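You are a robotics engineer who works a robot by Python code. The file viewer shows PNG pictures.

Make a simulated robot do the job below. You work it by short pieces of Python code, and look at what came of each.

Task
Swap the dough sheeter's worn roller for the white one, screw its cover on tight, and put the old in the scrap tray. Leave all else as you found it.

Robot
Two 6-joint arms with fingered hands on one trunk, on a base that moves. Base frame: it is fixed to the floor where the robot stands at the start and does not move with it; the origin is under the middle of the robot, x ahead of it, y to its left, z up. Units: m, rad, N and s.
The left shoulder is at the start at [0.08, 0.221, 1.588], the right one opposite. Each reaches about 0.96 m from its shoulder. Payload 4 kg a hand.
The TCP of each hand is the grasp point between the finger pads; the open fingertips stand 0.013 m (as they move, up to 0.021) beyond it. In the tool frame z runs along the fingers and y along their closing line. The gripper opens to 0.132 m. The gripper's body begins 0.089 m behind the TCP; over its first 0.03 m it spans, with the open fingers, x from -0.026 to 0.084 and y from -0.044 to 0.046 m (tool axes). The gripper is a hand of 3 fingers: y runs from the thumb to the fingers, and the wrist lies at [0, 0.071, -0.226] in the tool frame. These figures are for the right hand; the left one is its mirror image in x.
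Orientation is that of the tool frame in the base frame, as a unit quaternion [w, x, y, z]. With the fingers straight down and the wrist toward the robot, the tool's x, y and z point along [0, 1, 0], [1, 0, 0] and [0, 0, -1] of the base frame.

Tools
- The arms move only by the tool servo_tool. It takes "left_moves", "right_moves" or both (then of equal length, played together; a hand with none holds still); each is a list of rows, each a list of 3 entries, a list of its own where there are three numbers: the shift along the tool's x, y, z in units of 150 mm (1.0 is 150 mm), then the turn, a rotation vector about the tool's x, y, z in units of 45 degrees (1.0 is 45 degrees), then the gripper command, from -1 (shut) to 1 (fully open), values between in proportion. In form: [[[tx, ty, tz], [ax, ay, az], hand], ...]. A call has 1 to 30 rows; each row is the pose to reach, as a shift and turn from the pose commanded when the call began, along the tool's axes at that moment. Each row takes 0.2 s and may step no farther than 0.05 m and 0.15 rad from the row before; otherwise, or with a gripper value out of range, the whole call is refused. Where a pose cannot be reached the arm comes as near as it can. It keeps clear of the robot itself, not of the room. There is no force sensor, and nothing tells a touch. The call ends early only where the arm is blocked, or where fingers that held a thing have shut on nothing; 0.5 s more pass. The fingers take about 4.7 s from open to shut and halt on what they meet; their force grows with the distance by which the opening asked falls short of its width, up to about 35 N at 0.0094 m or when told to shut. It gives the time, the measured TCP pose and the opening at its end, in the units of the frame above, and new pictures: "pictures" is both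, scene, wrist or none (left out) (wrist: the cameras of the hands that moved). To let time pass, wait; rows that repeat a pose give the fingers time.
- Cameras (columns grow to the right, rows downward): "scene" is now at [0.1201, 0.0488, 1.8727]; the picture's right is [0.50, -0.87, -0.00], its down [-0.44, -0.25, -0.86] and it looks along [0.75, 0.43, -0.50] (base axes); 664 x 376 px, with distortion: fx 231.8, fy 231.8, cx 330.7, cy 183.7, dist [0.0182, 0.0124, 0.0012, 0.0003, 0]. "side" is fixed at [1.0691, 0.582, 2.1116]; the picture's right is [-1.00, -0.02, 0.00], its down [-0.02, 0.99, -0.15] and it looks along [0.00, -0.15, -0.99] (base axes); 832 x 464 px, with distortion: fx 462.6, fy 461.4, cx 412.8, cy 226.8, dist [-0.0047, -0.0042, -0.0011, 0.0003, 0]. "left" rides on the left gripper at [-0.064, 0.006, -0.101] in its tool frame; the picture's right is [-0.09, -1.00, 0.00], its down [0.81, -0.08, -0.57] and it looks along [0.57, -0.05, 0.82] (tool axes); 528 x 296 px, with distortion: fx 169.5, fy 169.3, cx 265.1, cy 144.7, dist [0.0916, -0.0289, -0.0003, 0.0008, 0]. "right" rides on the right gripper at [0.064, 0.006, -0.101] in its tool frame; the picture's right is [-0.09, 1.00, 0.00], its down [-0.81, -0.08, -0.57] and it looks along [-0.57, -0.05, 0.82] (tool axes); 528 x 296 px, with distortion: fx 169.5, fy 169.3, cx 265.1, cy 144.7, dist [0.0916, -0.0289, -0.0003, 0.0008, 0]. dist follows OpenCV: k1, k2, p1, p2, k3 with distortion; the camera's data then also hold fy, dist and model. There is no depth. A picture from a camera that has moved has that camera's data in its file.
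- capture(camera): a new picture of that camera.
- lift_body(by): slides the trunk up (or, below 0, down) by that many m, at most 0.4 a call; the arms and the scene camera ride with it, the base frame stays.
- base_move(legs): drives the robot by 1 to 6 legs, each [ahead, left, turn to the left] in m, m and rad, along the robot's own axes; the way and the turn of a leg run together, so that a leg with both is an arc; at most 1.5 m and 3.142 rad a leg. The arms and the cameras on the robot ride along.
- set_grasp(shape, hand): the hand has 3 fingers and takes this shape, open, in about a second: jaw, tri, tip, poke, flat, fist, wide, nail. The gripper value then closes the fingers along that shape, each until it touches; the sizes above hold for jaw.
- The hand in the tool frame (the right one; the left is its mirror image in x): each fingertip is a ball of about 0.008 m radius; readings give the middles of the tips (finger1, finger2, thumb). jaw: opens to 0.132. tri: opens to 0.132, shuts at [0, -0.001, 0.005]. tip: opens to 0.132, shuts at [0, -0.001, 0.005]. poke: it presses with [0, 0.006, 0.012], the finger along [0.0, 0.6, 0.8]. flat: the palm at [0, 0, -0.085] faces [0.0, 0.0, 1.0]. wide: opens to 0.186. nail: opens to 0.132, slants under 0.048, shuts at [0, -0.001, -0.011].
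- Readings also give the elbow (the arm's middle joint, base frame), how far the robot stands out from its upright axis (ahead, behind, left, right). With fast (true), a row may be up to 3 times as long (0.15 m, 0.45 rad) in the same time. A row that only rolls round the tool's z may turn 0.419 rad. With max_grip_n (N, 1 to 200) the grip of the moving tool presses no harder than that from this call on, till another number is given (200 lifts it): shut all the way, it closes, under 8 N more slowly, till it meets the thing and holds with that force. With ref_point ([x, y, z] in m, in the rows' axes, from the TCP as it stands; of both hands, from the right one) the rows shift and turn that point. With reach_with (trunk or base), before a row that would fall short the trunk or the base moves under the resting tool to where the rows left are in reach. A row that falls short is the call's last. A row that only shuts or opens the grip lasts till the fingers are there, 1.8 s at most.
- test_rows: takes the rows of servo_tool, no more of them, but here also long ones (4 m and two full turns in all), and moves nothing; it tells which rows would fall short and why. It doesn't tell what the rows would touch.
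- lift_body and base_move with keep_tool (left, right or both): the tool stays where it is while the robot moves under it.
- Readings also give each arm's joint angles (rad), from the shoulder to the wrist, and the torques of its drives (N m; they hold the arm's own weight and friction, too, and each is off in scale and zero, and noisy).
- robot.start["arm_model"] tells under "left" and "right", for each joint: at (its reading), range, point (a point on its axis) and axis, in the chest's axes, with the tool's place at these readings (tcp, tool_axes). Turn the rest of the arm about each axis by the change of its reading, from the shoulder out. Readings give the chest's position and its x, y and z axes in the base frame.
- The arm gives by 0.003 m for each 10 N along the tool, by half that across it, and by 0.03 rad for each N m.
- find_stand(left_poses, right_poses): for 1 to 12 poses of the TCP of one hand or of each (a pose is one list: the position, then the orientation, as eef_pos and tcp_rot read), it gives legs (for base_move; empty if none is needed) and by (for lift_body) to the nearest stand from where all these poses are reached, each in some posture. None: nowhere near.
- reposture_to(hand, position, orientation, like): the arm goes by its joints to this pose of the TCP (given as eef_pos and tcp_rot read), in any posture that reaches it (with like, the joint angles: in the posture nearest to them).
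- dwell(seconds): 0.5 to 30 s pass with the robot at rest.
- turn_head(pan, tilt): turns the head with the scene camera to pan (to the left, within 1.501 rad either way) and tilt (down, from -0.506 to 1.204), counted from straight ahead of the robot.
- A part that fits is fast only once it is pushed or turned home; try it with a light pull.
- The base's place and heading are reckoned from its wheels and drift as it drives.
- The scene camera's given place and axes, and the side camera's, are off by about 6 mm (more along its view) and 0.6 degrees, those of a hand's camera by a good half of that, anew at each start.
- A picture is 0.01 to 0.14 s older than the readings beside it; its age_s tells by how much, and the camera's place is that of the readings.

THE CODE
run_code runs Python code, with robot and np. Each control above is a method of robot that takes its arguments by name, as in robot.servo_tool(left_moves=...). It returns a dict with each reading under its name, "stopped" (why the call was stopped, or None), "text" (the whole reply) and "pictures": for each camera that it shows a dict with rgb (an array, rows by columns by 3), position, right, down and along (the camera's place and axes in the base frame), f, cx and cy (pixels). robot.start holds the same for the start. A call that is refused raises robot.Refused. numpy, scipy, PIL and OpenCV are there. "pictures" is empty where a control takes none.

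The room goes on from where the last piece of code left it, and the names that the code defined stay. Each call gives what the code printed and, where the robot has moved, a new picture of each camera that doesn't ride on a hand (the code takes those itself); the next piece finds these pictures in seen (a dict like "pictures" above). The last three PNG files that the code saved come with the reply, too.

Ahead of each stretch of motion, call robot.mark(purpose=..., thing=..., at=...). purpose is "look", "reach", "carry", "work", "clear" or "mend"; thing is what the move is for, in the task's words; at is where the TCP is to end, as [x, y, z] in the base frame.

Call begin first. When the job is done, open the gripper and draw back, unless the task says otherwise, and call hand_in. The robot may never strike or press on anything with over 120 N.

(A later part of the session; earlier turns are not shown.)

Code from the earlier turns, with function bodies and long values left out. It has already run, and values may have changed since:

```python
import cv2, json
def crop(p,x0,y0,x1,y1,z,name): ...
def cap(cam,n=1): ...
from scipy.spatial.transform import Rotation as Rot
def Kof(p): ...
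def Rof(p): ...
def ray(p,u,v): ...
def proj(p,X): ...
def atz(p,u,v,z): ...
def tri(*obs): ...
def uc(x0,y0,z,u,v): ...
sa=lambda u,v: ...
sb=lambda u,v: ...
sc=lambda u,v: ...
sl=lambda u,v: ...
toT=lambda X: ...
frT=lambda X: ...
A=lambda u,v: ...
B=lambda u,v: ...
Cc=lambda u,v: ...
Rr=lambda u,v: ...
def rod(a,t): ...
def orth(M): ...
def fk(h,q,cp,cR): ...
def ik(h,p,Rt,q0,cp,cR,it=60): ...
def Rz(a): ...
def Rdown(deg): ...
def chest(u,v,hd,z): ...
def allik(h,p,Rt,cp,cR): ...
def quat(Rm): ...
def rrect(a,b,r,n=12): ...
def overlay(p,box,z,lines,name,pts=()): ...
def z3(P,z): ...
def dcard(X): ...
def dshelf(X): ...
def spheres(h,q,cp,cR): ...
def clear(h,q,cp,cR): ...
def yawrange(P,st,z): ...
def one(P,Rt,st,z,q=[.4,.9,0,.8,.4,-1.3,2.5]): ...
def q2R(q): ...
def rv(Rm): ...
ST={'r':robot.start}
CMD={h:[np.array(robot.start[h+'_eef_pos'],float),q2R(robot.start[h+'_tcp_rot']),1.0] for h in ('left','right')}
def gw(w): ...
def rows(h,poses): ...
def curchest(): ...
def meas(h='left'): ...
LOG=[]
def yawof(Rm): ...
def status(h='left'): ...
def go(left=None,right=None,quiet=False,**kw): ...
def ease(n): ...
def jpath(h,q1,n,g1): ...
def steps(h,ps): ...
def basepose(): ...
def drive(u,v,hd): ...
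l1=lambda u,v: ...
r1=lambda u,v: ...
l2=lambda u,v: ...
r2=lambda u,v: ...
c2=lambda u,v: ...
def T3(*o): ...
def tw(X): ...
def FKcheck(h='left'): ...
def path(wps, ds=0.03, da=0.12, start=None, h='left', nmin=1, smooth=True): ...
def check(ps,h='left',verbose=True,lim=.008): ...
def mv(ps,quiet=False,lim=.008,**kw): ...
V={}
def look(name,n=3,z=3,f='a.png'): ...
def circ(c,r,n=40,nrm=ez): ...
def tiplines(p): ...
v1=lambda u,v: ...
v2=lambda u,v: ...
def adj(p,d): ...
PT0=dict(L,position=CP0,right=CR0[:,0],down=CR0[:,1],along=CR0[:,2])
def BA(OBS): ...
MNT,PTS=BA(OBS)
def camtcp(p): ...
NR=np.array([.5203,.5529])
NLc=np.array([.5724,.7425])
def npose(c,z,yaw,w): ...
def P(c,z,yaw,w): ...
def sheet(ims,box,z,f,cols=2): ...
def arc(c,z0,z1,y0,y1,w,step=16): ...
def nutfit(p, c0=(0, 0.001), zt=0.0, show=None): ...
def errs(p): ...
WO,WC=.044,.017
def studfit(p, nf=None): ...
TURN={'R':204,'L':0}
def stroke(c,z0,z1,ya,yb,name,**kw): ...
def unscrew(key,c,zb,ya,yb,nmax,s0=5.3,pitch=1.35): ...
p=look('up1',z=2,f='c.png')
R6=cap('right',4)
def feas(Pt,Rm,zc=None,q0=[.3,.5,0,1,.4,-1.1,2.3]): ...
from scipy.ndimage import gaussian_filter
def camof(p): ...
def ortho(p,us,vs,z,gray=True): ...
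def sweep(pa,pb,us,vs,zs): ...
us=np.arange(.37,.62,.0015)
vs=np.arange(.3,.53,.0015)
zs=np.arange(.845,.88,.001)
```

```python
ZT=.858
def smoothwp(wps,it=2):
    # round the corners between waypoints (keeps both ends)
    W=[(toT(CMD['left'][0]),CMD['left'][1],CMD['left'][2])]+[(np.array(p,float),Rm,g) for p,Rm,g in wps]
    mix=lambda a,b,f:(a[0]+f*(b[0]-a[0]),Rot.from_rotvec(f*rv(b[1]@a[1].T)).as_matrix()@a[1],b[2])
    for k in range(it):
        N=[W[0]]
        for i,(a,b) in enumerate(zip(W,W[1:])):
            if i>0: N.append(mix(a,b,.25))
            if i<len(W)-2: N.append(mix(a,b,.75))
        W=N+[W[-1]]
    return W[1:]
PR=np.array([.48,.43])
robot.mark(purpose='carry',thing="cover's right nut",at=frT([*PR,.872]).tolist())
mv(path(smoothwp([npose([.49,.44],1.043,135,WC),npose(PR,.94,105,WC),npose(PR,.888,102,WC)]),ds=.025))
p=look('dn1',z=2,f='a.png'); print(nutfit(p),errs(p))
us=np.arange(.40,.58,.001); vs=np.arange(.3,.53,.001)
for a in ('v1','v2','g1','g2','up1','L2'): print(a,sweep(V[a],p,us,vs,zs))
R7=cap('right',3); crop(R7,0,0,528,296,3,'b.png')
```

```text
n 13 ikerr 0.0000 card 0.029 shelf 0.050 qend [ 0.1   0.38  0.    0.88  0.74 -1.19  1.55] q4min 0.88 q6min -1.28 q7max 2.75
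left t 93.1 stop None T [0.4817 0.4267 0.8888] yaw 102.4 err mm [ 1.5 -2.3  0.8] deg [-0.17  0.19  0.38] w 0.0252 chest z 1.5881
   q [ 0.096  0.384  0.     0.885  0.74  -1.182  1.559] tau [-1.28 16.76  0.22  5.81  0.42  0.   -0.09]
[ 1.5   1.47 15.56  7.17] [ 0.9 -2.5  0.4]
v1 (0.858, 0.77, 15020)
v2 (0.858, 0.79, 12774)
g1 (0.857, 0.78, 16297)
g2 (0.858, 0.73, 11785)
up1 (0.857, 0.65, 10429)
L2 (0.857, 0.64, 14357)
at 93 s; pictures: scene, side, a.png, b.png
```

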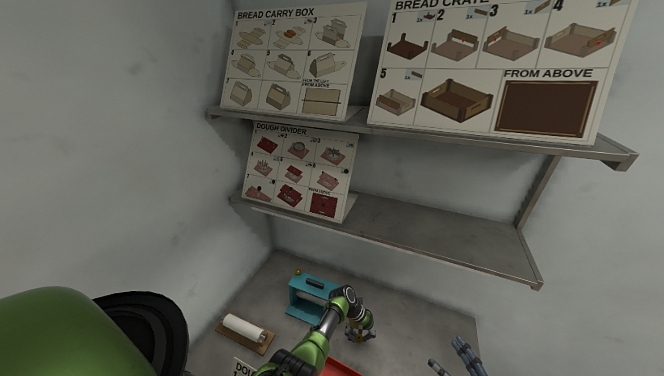

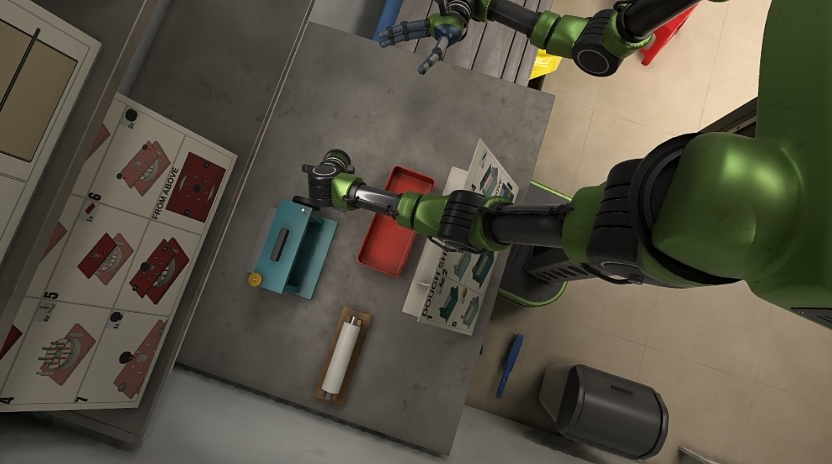

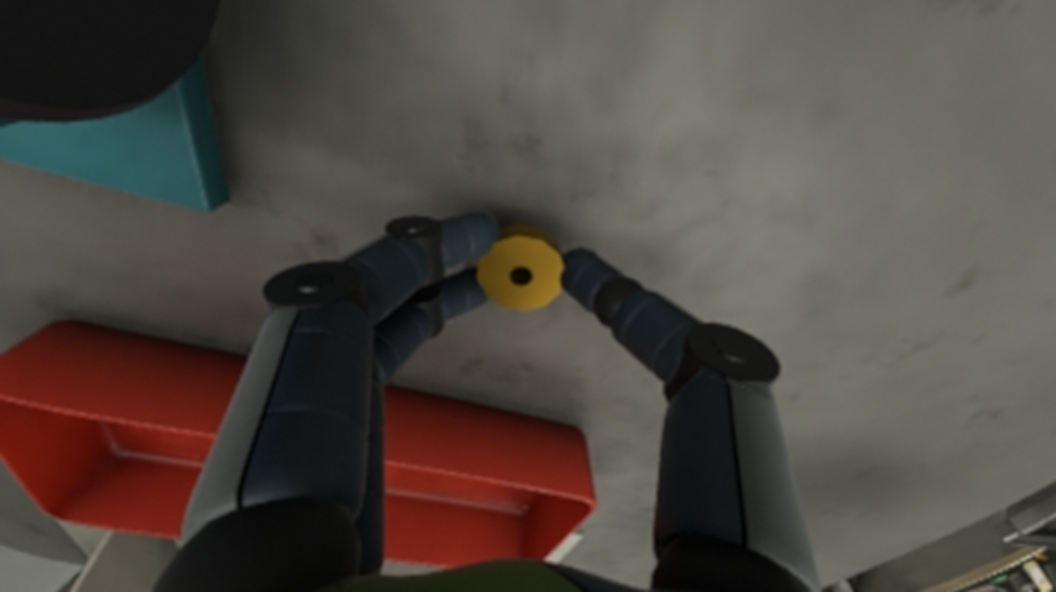

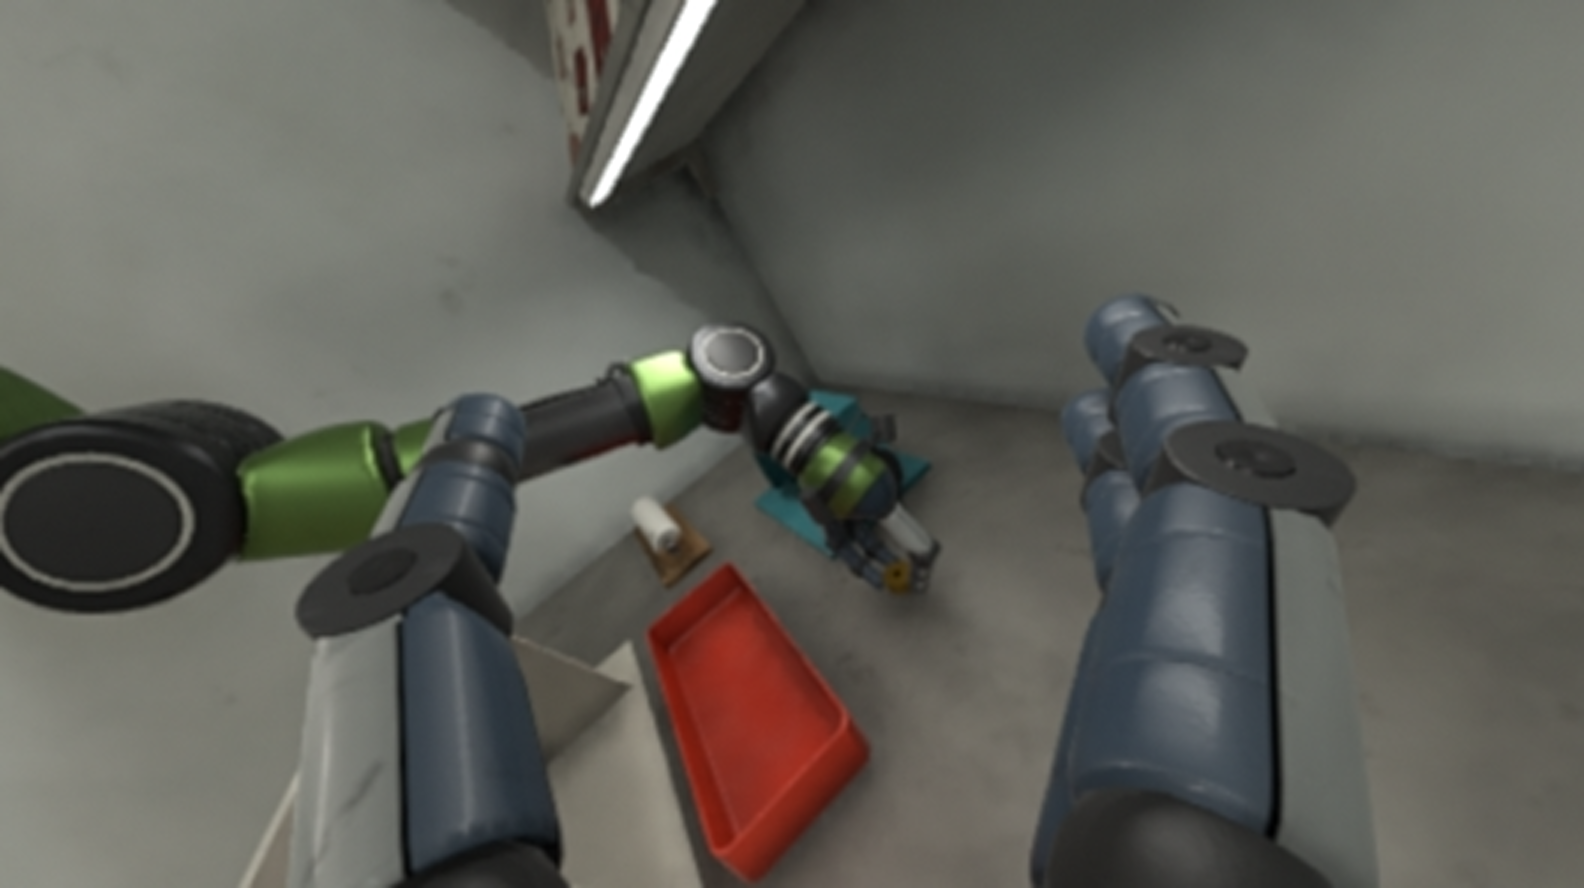

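```python
mv(path([npose(PR,.8712,102,WC)],ds=.005)); p=look('dn2',f=None); print(nutfit(p),errs(p))
robot.mark(purpose='clear',thing="cover's right nut",at=frT([*PR,.9]).tolist())
mv([P(PR,.8712,102,.05)]); p=look('dn3',f=None); print(nutfit(p),errs(p))
sheet([V['dn1'],V['dn2'],V['dn3']],(225,95,305,175),7,'a.png',3)
```

```text
n 5 ikerr 0.0001 card 0.034 shelf 0.172 qend [ 0.1   0.42  0.    0.78  0.76 -1.14  1.5 ] q4min 0.78 q6min -1.18 q7max 1.54
left t 94.8 stop None T [0.4808 0.426  0.8734] yaw 102.3 err mm [ 0.6 -3.   2.2] deg [-0.14  0.08  0.27] w 0.0257 chest z 1.5859
   q [ 0.096  0.417  0.     0.782  0.761 -1.131  1.506] tau [-1.51 15.89  0.4   5.03  0.19  0.11 -0.15]
[ 1.96  1.55 15.65  5.64] [ 0.5 -2.1  2.3]
n 1 ikerr 0.0000 card 0.039 shelf 0.186 qend [ 0.1   0.42  0.    0.77  0.76 -1.13  1.49] q4min 0.77 q6min -1.13 q7max 1.49
left t 96.5 stop None T [0.4816 0.4284 0.8725] yaw 102.3 err mm [ 1.4 -0.6  1.3] deg [-0.06  0.22  0.27] w 0.0371 chest z 1.5872
   q [ 0.094  0.417  0.     0.778  0.761 -1.129  1.504] tau [-0.83 17.17  0.22  5.63  0.45 -0.03 -0.07]
[ 2.72  3.29 15.73  7.27] [ 1.1 -1.2  1.5]
at 97 s; pictures: scene, side, a.png
```

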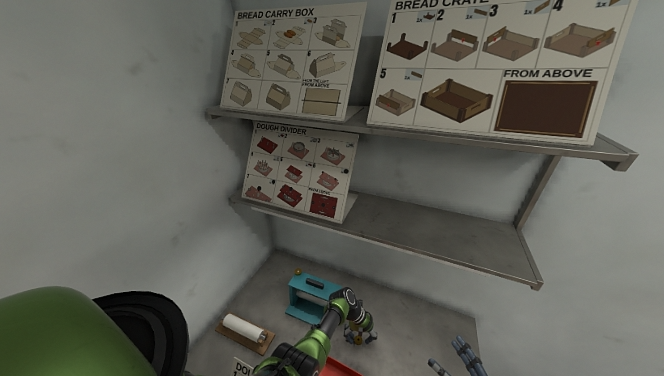

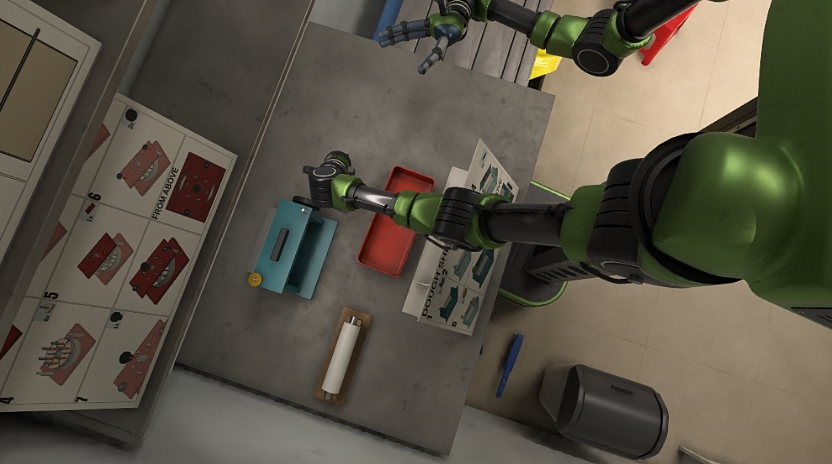

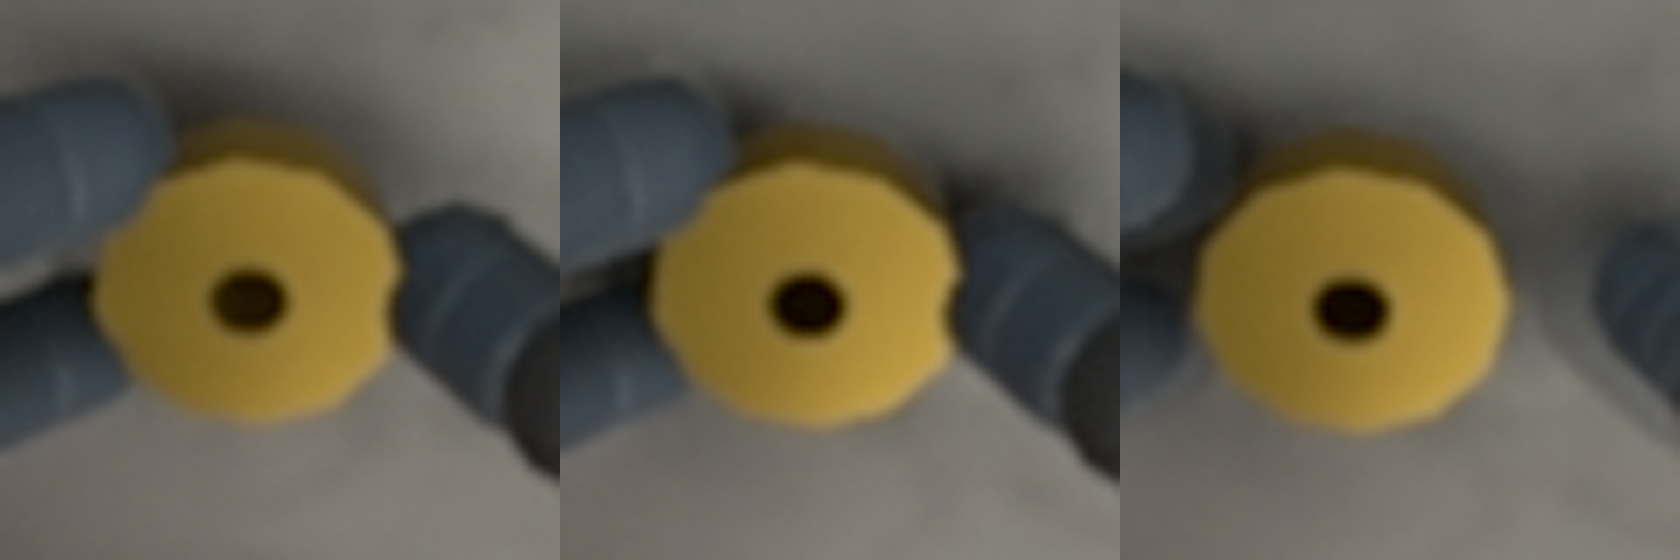

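```python
robot.mark(purpose='reach',thing="cover's left nut",at=frT([*NLc,1.016]).tolist())
mv(path(smoothwp([npose(PR,.96,102,.05),npose([.47,.45],1.08,115,.05),npose([.47,.69],1.094,130,.05)]),ds=.035))
p=look('x1',f=None); print(errs(p))
def lift(by):
    r=robot.lift_body(by=by); z0=ST['r']['chest position'][2]; ST['r']=r
    for h in CMD: CMD[h][0]=CMD[h][0]+[0,0,by]
    print('chest dz',r['chest position'][2]-z0,r['trunk travel left (down, up)']); status(); return r
lift(-.05)
p=look('x2',f=None); print(errs(p))
mv(path(smoothwp([npose([.54,.73],1.034,115,.05),npose(NLc,1.031,102,.05)]),ds=.02))
p=look('v3',z=2,f='a.png'); print(errs(p),nutfit(p,zt=.015))
R8=cap('right',3); crop(R8,0,0,400,250,3,'b.png')
```

```text
n 14 ikerr 0.0001 card 0.031 shelf 0.048 qend [ 0.6   0.36  0.    1.53  0.68 -1.67  1.95] q4min 0.88 q6min -1.67 q7max 2.06
left t 100.1 stop None T [0.4696 0.6854 1.0947] yaw 129.9 err mm [-1.1 -3.8  0.7] deg [-0.26 -0.01 -0.07] w 0.0504 chest z 1.5885
   q [ 0.6    0.358  0.     1.534  0.686 -1.677  1.95 ] tau [-0.72 16.68  0.26  6.17  0.26  0.05 -0.11]
[-0.8 -3.   0.3]
chest dz -0.050899999999999945 [-0.79, 0.05]
left t 101.5 stop None T [0.4684 0.6871 1.0462] yaw 129.9 err mm [-2.2 -2.1  2.2] deg [-0.16  0.05 -0.07] w 0.0504 chest z 1.5376
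   q [ 0.6    0.358  0.     1.536  0.686 -1.677  1.95 ] tau [-1.32 15.96  0.03  6.05  0.32  0.17 -0.08]
[-1.8 -2.1  2.2]
n 7 ikerr 0.0001 card 0.026 shelf 0.014 qend [ 0.6   0.92  0.    0.52  0.67 -1.63  1.29] q4min 0.52 q6min -1.69 q7max 1.91
left t 104.2 stop None T [0.5714 0.7374 1.032 ] yaw 102.0 err mm [-1.2 -4.1  1. ] deg [0.08 0.14 0.04] w 0.0513 chest z 1.5382
   q [ 0.597  0.876  0.     0.611  0.675 -1.669  1.318] tau [-1.1  22.84 -0.07  6.09  0.39 -0.31  0.  ]
[-1.1 -3.4  1. ] [-3.11  2.68 15.38 28.11]
at 104 s; pictures: scene, side, a.png, b.png
```

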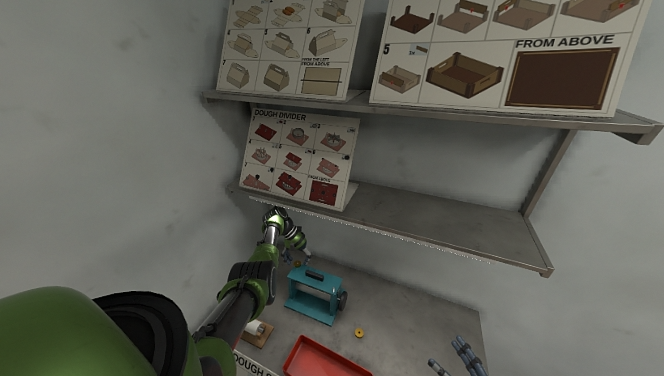

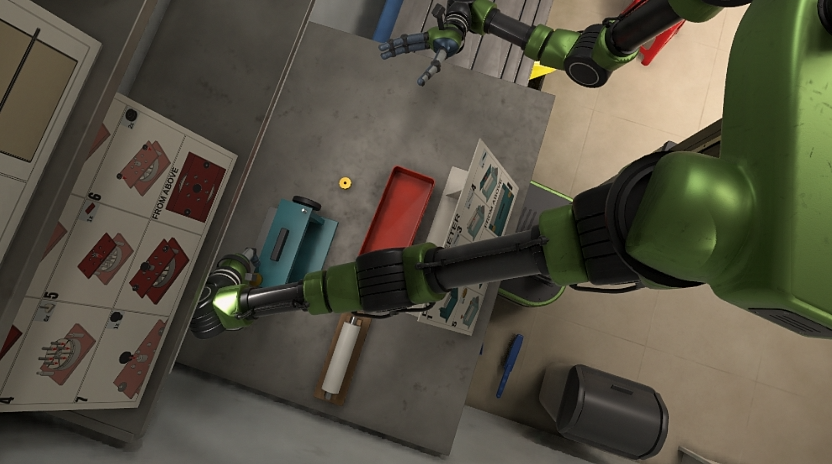

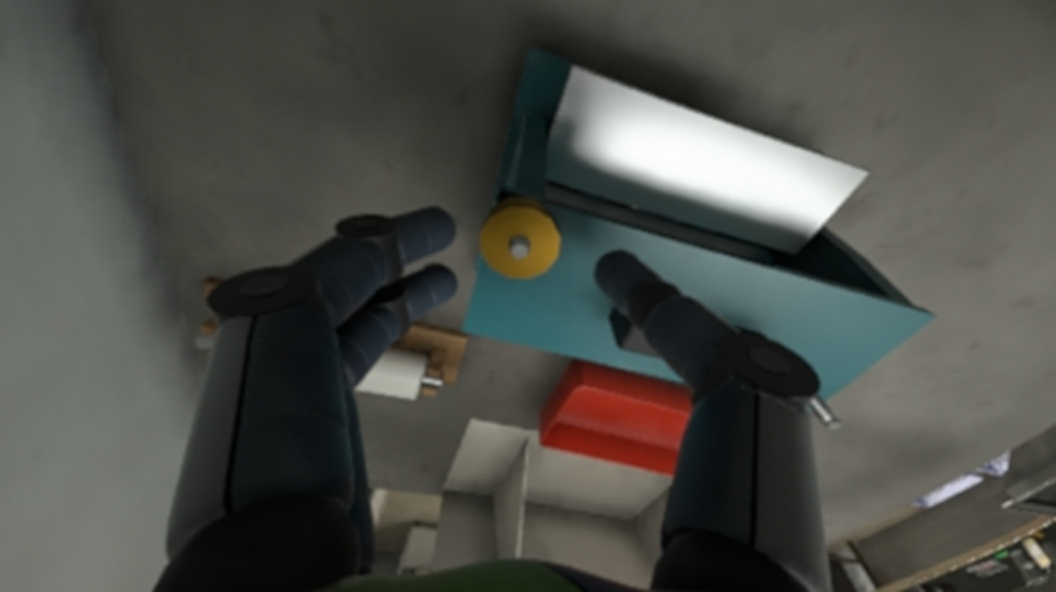

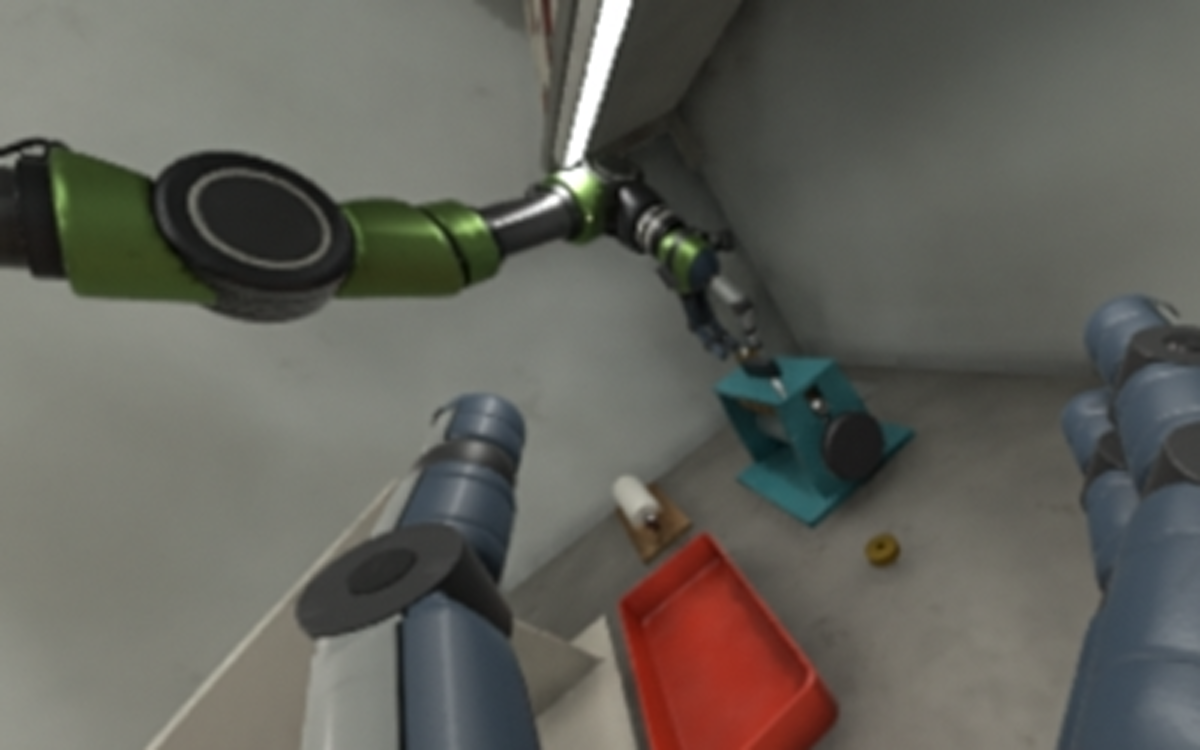

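```python
def resync(p,k=1.):
    CMD['left'][0]=CMD['left'][0]+k*((camtcp(p)[0]+p['tcp'][0])/2-CMD['left'][0])
def nutworld(p,zt,base='meas'):
    nf=nutfit(p,zt=zt); x=(camtcp(p)[0]+p['tcp'][0])/2 if base=='meas' else p['cmd'][0]
    return toT(x+p['cmd'][1]@[nf[0]/1000,nf[1]/1000,zt]),nf
NRrec=np.mean([nutworld(V[k],0)[0] for k in ['g0','g1','g2','o3','g3','g4','R408','R510','R612','R714','R816','R918','R1020']],0); print('nutR axis',NRrec,[nutworld(V[k],0)[0] for k in ['g0','g1','o3']])
print('nutR on bench',nutworld(V['dn3'],-.001))
resync(V['v3']); X,nf=nutworld(V['v3'],.016); print(X,nf); NLc=X[:2]
GOFF=np.array([.0005,.0013,0])
for y in (88,92): print(y,feas([*NLc,1.016],Rdown(y)),robot.test_rows(left_moves=rows('left',[P(NLc,1.016,y,WO)]))['text'].split('\n')[0])
print(robot.test_rows(left_moves=rows('left',arc(NLc,1.016,1.016,102,193,WO)))['text'].split('\n')[0])
```

```text
nutR axis [0.5204 0.5519 1.0178] [array([0.5201, 0.5521, 1.0159]), array([0.5202, 0.5522, 1.0153]), array([0.5215, 0.5519, 1.0175])]
nutR on bench (array([0.4786, 0.4306, 0.8737]), array([ 2.08,  3.29, 15.58,  7.28]))
[0.5734 0.7413 1.016 ] [-2.57  2.67 15.5  28.29]
88 X left hand would fall short: row 1 (row 1: the arm is stretched; short by 0.008 m and 0.105 rad; the last pose is in reach with the trunk moved by -0.05 m; with reach_with the robot looks for a place from which the rows are in reach)
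92 X left hand would fall short: row 1 (row 1: the arm is stretched; short by 0.005 m and 0.052 rad; the last pose is in reach with the trunk moved by -0.05 m; with reach_with the robot looks for a place from which the rows are in reach)
every row is in reach
at 104 s; pictures: scene, side
```

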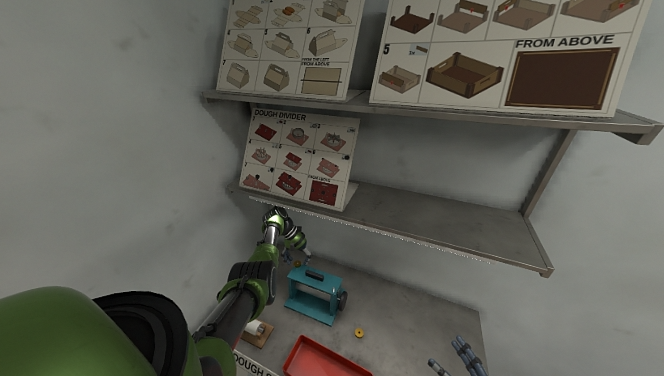

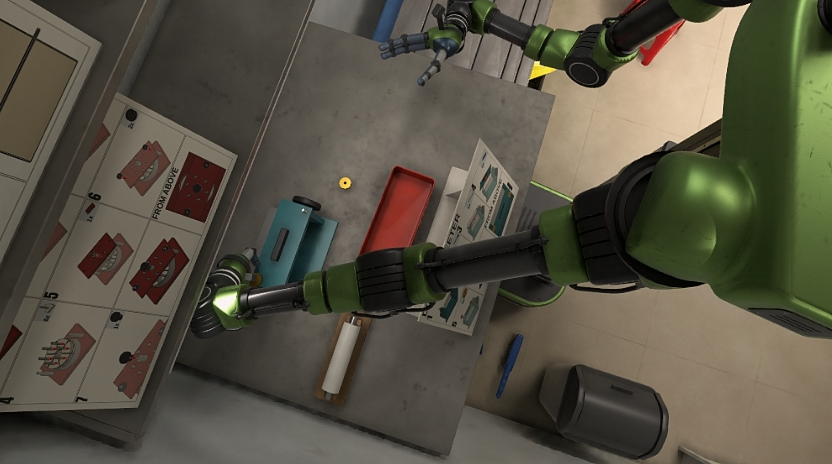

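```python
NR=np.array([.5204,.5519]); NRB=np.array([.4786,.4306,.8737])
YA,YB=101,192
ps=path([npose(NLc,1.0155,YA,WO)],ds=.006)+[P(NLc,1.0155,YA,WC)]
print(robot.test_rows(left_moves=rows('left',ps+arc(NLc,1.0155,1.016,YA,YB,WC,8)))['text'].split('\n')[0])
mv(ps,max_grip_n=28); p=look('L0',f=None); print(nutfit(p),errs(p))
robot.mark(purpose='work',thing="unscrew the cover's left nut",at=frT(np.r_[NLc,1.02]).tolist())
mv(arc(NLc,1.0155,1.016,YA,YB,WC,8)); p=look('L91',z=2,f='b.png'); print(nutfit(p),studfit(p),errs(p)); TURN['L']=91
sheet([V['L0'],V['L91']],(225,95,305,175),8,'a.png')
```

```text
every row is in reach
n 5 ikerr 0.0000 card 0.163 shelf 0.017 qend [ 0.6   0.96  0.    0.39  0.67 -1.58  1.22] q4min 0.39 q6min -1.66 q7max 1.30
left t 106.7 stop None T [0.5742 0.7409 1.0161] yaw 101.2 err mm [0.  0.9 0.6] deg [ 0.14 -0.08  0.24] w 0.0269 chest z 1.5382
   q [ 0.597  0.942  0.     0.431  0.668 -1.585  1.232] tau [ 0.47 25.09  0.41  6.19  0.25 -0.45 -0.05]
[ 1.74  1.37 15.75 27.34] [0.2 0.4 0.3]
n 13 ikerr 0.0001 card 0.055 shelf 0.031 qend [ 0.51  0.54  0.    1.16  0.13 -1.01  2.94] q4min 0.49 q6min -1.57 q7max 2.94
left t 109.8 stop None T [0.574  0.7429 1.0155] yaw 192.3 err mm [-0.6  0.8 -0.5] deg [-0.2   0.12  0.3 ] w 0.0256 chest z 1.5382
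   q [ 0.515  0.545  0.     1.161  0.134 -1.016  2.939] tau [-0.75 19.93  0.09  6.94 -0.31  0.09 -0.03]
[ 1.83  1.37 15.76 28.24] [4.27 0.11 6.44] [-0.7  1.4 -0.8]
at 110 s; pictures: scene, side, b.png, a.png
```

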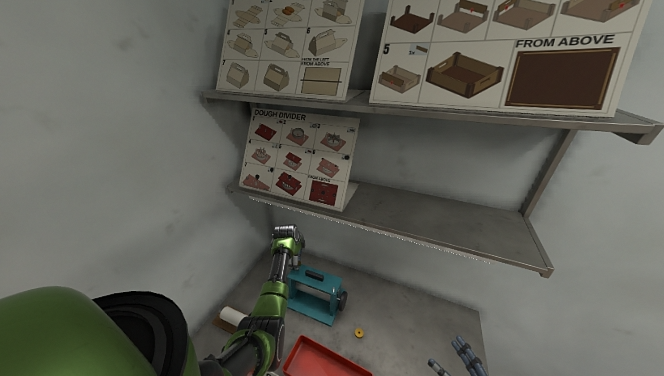

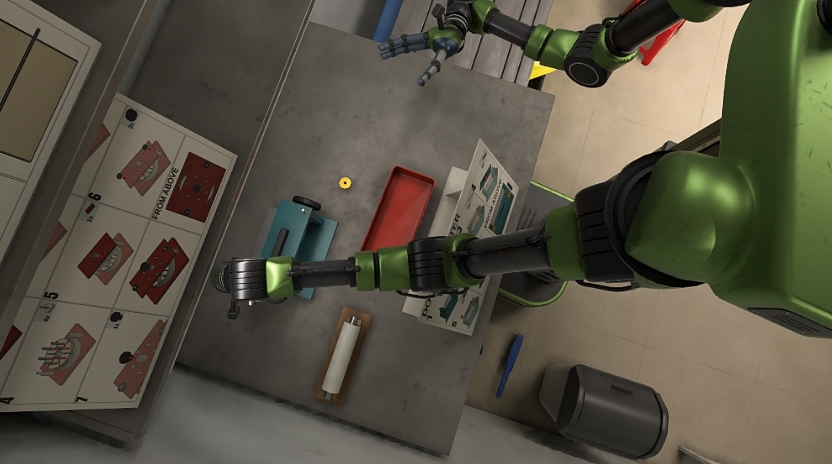

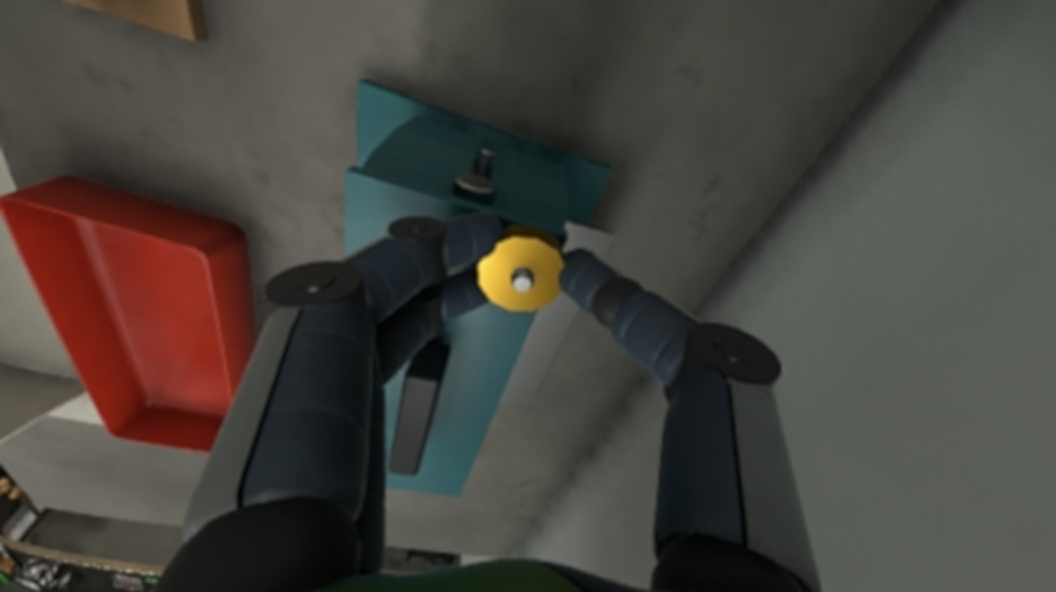

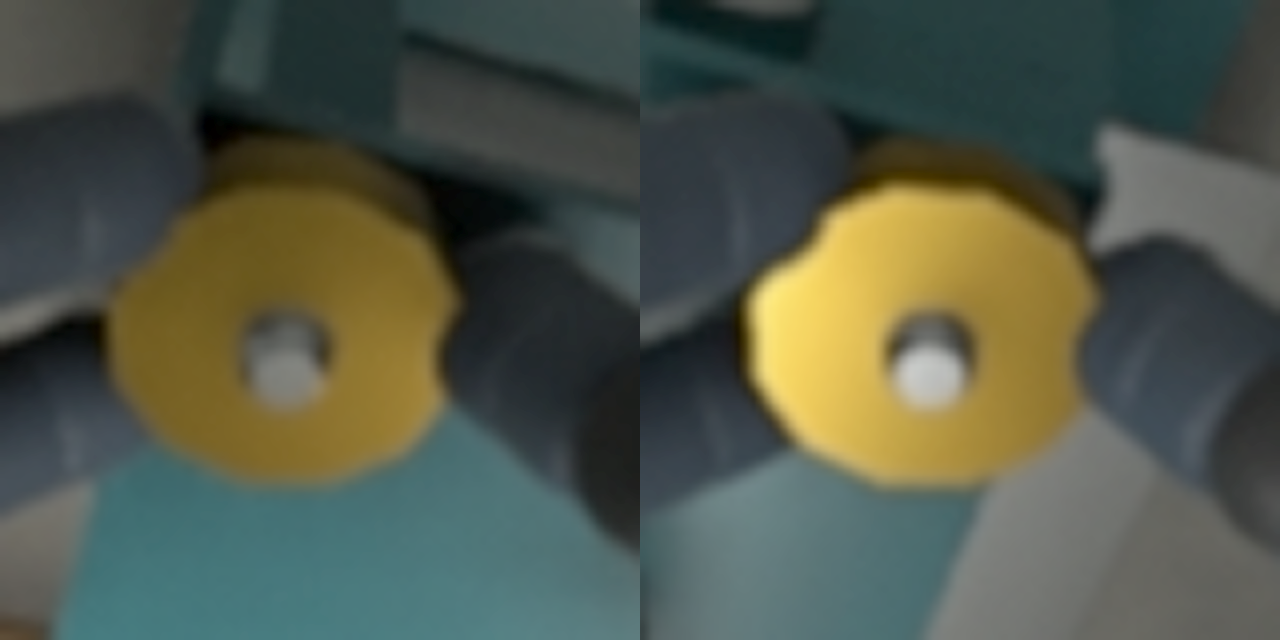

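```python
def studfit(p,nf=None):
    nf=nutfit(p) if nf is None else nf; pt=adj(PT0,MNT['left']); c=proj(pt,[nf[0]/1000,nf[1]/1000,0])[0]
    im=p['rgb'].astype(float); yy,xx=np.mgrid[:296,:528]; m=np.hypot(xx-c[0],yy-c[1]-2)<9
    Bc=im[...,2]; mx=np.sort(Bc[m])[-10]; w=np.clip((Bc/mx-.62)/.28,0,1)*m
    u,v=(w*xx).sum()/w.sum(),(w*yy).sum()/w.sum(); o,d=ray(pt,u,v); X=o+d*(nf[0]/1000-o[0])/d[0]
    return np.round([-X[2]*1000,X[1]*1000-nf[1],w.sum()],2)
print([studfit(V[k]) for k in ('g0','g2','L0','L91')])
for k in range(11):
    z0=1.0155+TURN['L']/360*.00127; TURN['L']+=YB-YA; z1=1.0155+TURN['L']/360*.00127+(.0018 if TURN['L']>900 else .0003)
    p=stroke(NLc,z0,z1,YA,YB,'L%d'%TURN['L'],max_grip_n=20); sf=studfit(p); exp=5.2-TURN['L']/360*1.3
    print('   expected',round(exp,2))
    if abs(sf[0]-exp)>.9 or np.abs(errs(p)).max()>3: print('check'); break
sheet([V[k] for k in V if k.startswith('L')][-6:],(225,95,305,175),7,'a.png',3)
```

```text
[array([ 2.51, -0.37, 71.05]), array([ 4.88,  0.04, 46.19]), array([ 4.38, -0.01, 45.61]), array([ 4.61, -0.15, 39.98])]
L182 t 116.0 w 0.0272 nut [ 7.8   0.97 15.82 29.05] stud [ 4.4  -0.16 37.7 ] err [-2.9  6.7 -0.2] tau [-8.46, 17.24, 0.53, 6.51, 2.63, -0.89, 1.1]
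   expected 4.54
check
at 116 s; pictures: scene, side, a.png
```

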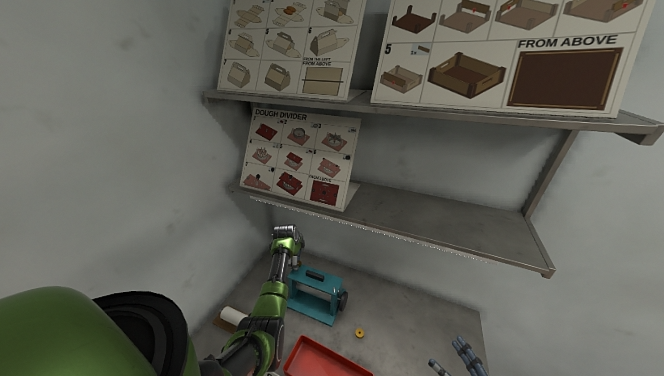

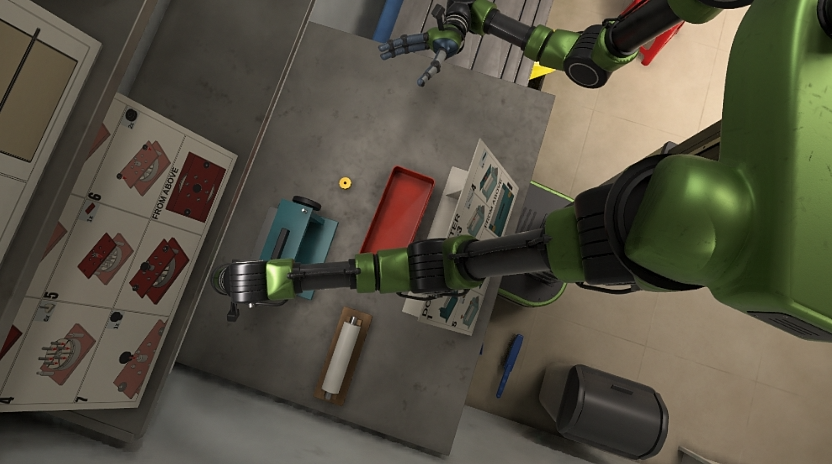

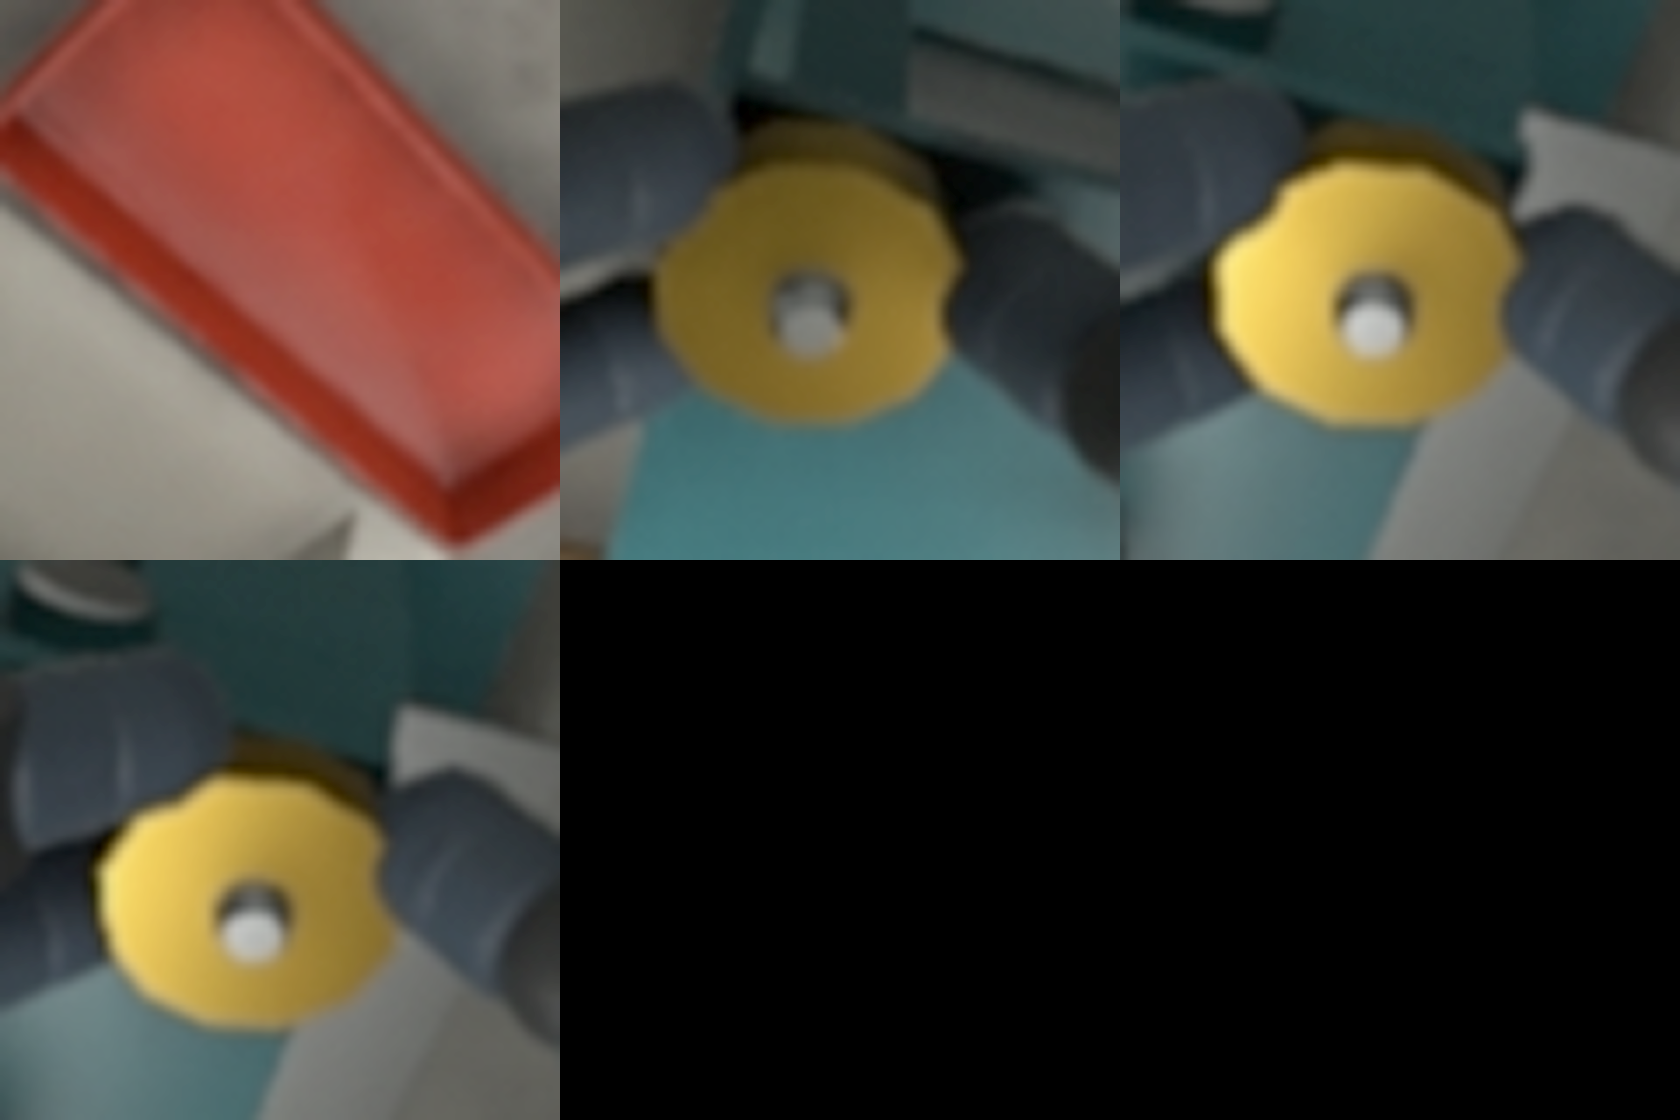

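```python
print(ST['r']['text'])
for r,c in LOG[-8:]: print(r['clock'],r['robot x, y, heading'],r['chest position'],r['chest axes'][0],r['left_joint angles'],toT(r['right_eef_pos']),toT(r['left_eef_pos']),toT(c[0]),r['trunk travel left (down, up)'])
print(nutworld(V['L182'],-.001),nutworld(V['L91'],-.001),nutworld(V['L0'],-.001))
R9=cap('right',3); sheet([R8,R9],(150,30,330,200),4,'a.png'); sheet([V['L91'],V['L182']],(0,0,528,296),2,'b.png',1)
```

```text
clock: 116.0
left_eef_pos: [1.4395, 0.5484, 1.0159]
left_tcp_rot: [0.003, -0.673, 0.74, 0.002]
left_grip_width: 0.0272
left_shape: jaw
left_fingertips: [[-0.012, 0.0118, 0.0019], [0.0114, 0.0192, 0.0046], [0.0002, -0.0186, 0.0021]]
left_joint angles: [0.518, 0.543, 0.0, 1.164, 0.134, -1.016, 2.922]
left_joint torques: [-8.46, 17.24, 0.53, 6.51, 2.63, -0.89, 1.1]
left_elbow: [1.0231, 0.5198, 1.2335]
right_eef_pos: [1.0987, 0.0631, 1.1307]
right_tcp_rot: [-0.381, 0.659, 0.071, 0.645]
right_grip_width: 0.1321
right_shape: jaw
right_fingertips: [[0.0121, 0.0747, 0.0048], [-0.0119, 0.0737, 0.0053], [0.0001, -0.0746, 0.0034]]
right_joint angles: [0.145, 0.094, 0.0, 1.312, 1.906, -1.927, 0.209]
right_joint torques: [0.17, 10.12, -0.3, 5.23, 0.96, 0.12, -0.16]
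right_elbow: [0.6764, 0.0581, 1.1654]
left joints allow a turn about the tool's z of: [1.571, 0.0]
trunk travel left (down, up): [-0.79, 0.05]
robot x, y, heading: [0.6331, 0.3327, -0.426]
stands out: [0.71, 0.29, 0.616, 0.333]
chest position: [0.6395, 0.3329, 1.5368]
chest axes: [[0.9105, -0.4136, -0.0026], [0.4136, 0.9105, -0.0029], [0.0036, 0.0016, 1.0]]
head pan, tilt: [0.522, 0.525]
93.1 [0.6332, 0.3327, -0.427] [0.6379, 0.3309, 1.5881] [0.9103, -0.414, -0.0025] [0.096, 0.384, 0.0, 0.885, 0.74, -1.182, 1.559] [0.3855 0.1808 1.1822] [0.4817 0.4267 0.8888] [0.4802 0.429  0.888 ] [-0.84, 0.0]
94.8 [0.6332, 0.3327, -0.427] [0.6363, 0.33, 1.5859] [0.9103, -0.414, -0.0021] [0.096, 0.417, 0.0, 0.782, 0.761, -1.131, 1.506] [0.3854 0.1807 1.1821] [0.4808 0.426  0.8734] [0.4802 0.429  0.8712] [-0.84, 0.0]
96.5 [0.6332, 0.3327, -0.427] [0.6381, 0.3299, 1.5872] [0.9103, -0.4139, -0.0025] [0.094, 0.417, 0.0, 0.778, 0.761, -1.129, 1.504] [0.3859 0.1809 1.182 ] [0.4816 0.4284 0.8725] [0.4802 0.429  0.8712] [-0.84, 0.0]
100.1 [0.6332, 0.3327, -0.427] [0.637, 0.3318, 1.5885] [0.9103, -0.414, -0.0023] [0.6, 0.358, 0.0, 1.534, 0.686, -1.677, 1.95] [0.3874 0.1822 1.1808] [0.4696 0.6854 1.0947] [0.4706 0.6892 1.094 ] [-0.84, 0.0]
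104.2 [0.6332, 0.3327, -0.427] [0.6383, 0.3298, 1.5382] [0.9103, -0.414, -0.0028] [0.597, 0.876, 0.0, 0.611, 0.675, -1.669, 1.318] [0.3868 0.1829 1.1304] [0.5714 0.7374 1.032 ] [0.5726 0.7415 1.031 ] [-0.79, 0.05]
106.7 [0.6333, 0.3326, -0.427] [0.6386, 0.3296, 1.5382] [0.9102, -0.4141, -0.003] [0.597, 0.942, 0.0, 0.431, 0.668, -1.585, 1.232] [0.3869 0.1828 1.1305] [0.5742 0.7409 1.0161] [0.5742 0.7401 1.0155] [-0.79, 0.05]
109.8 [0.6332, 0.3327, -0.427] [0.6387, 0.3295, 1.5382] [0.9103, -0.414, -0.0032] [0.515, 0.545, 0.0, 1.161, 0.134, -1.016, 2.939] [0.3867 0.1831 1.1301] [0.574  0.7429 1.0155] [0.5746 0.742  1.016 ] [-0.79, 0.05]
116.0 [0.6331, 0.3327, -0.426] [0.6395, 0.3329, 1.5368] [0.9105, -0.4136, -0.0026] [0.518, 0.543, 0.0, 1.164, 0.134, -1.016, 2.922] [0.3881 0.1846 1.1307] [0.5713 0.7486 1.0159] [0.5746 0.742  1.0164] [-0.79, 0.05]
(array([0.5722, 0.7416, 1.0173]), array([ 7.11,  1.03, 15.67,  0.7 ])) (array([0.5727, 0.7419, 1.0162]), array([ 1.18,  1.41, 15.6 , 28.55])) (array([0.573 , 0.7416, 1.0168]), array([ 1.11,  1.39, 15.58, 27.29]))
at 116 s; pictures: a.png, b.png
```

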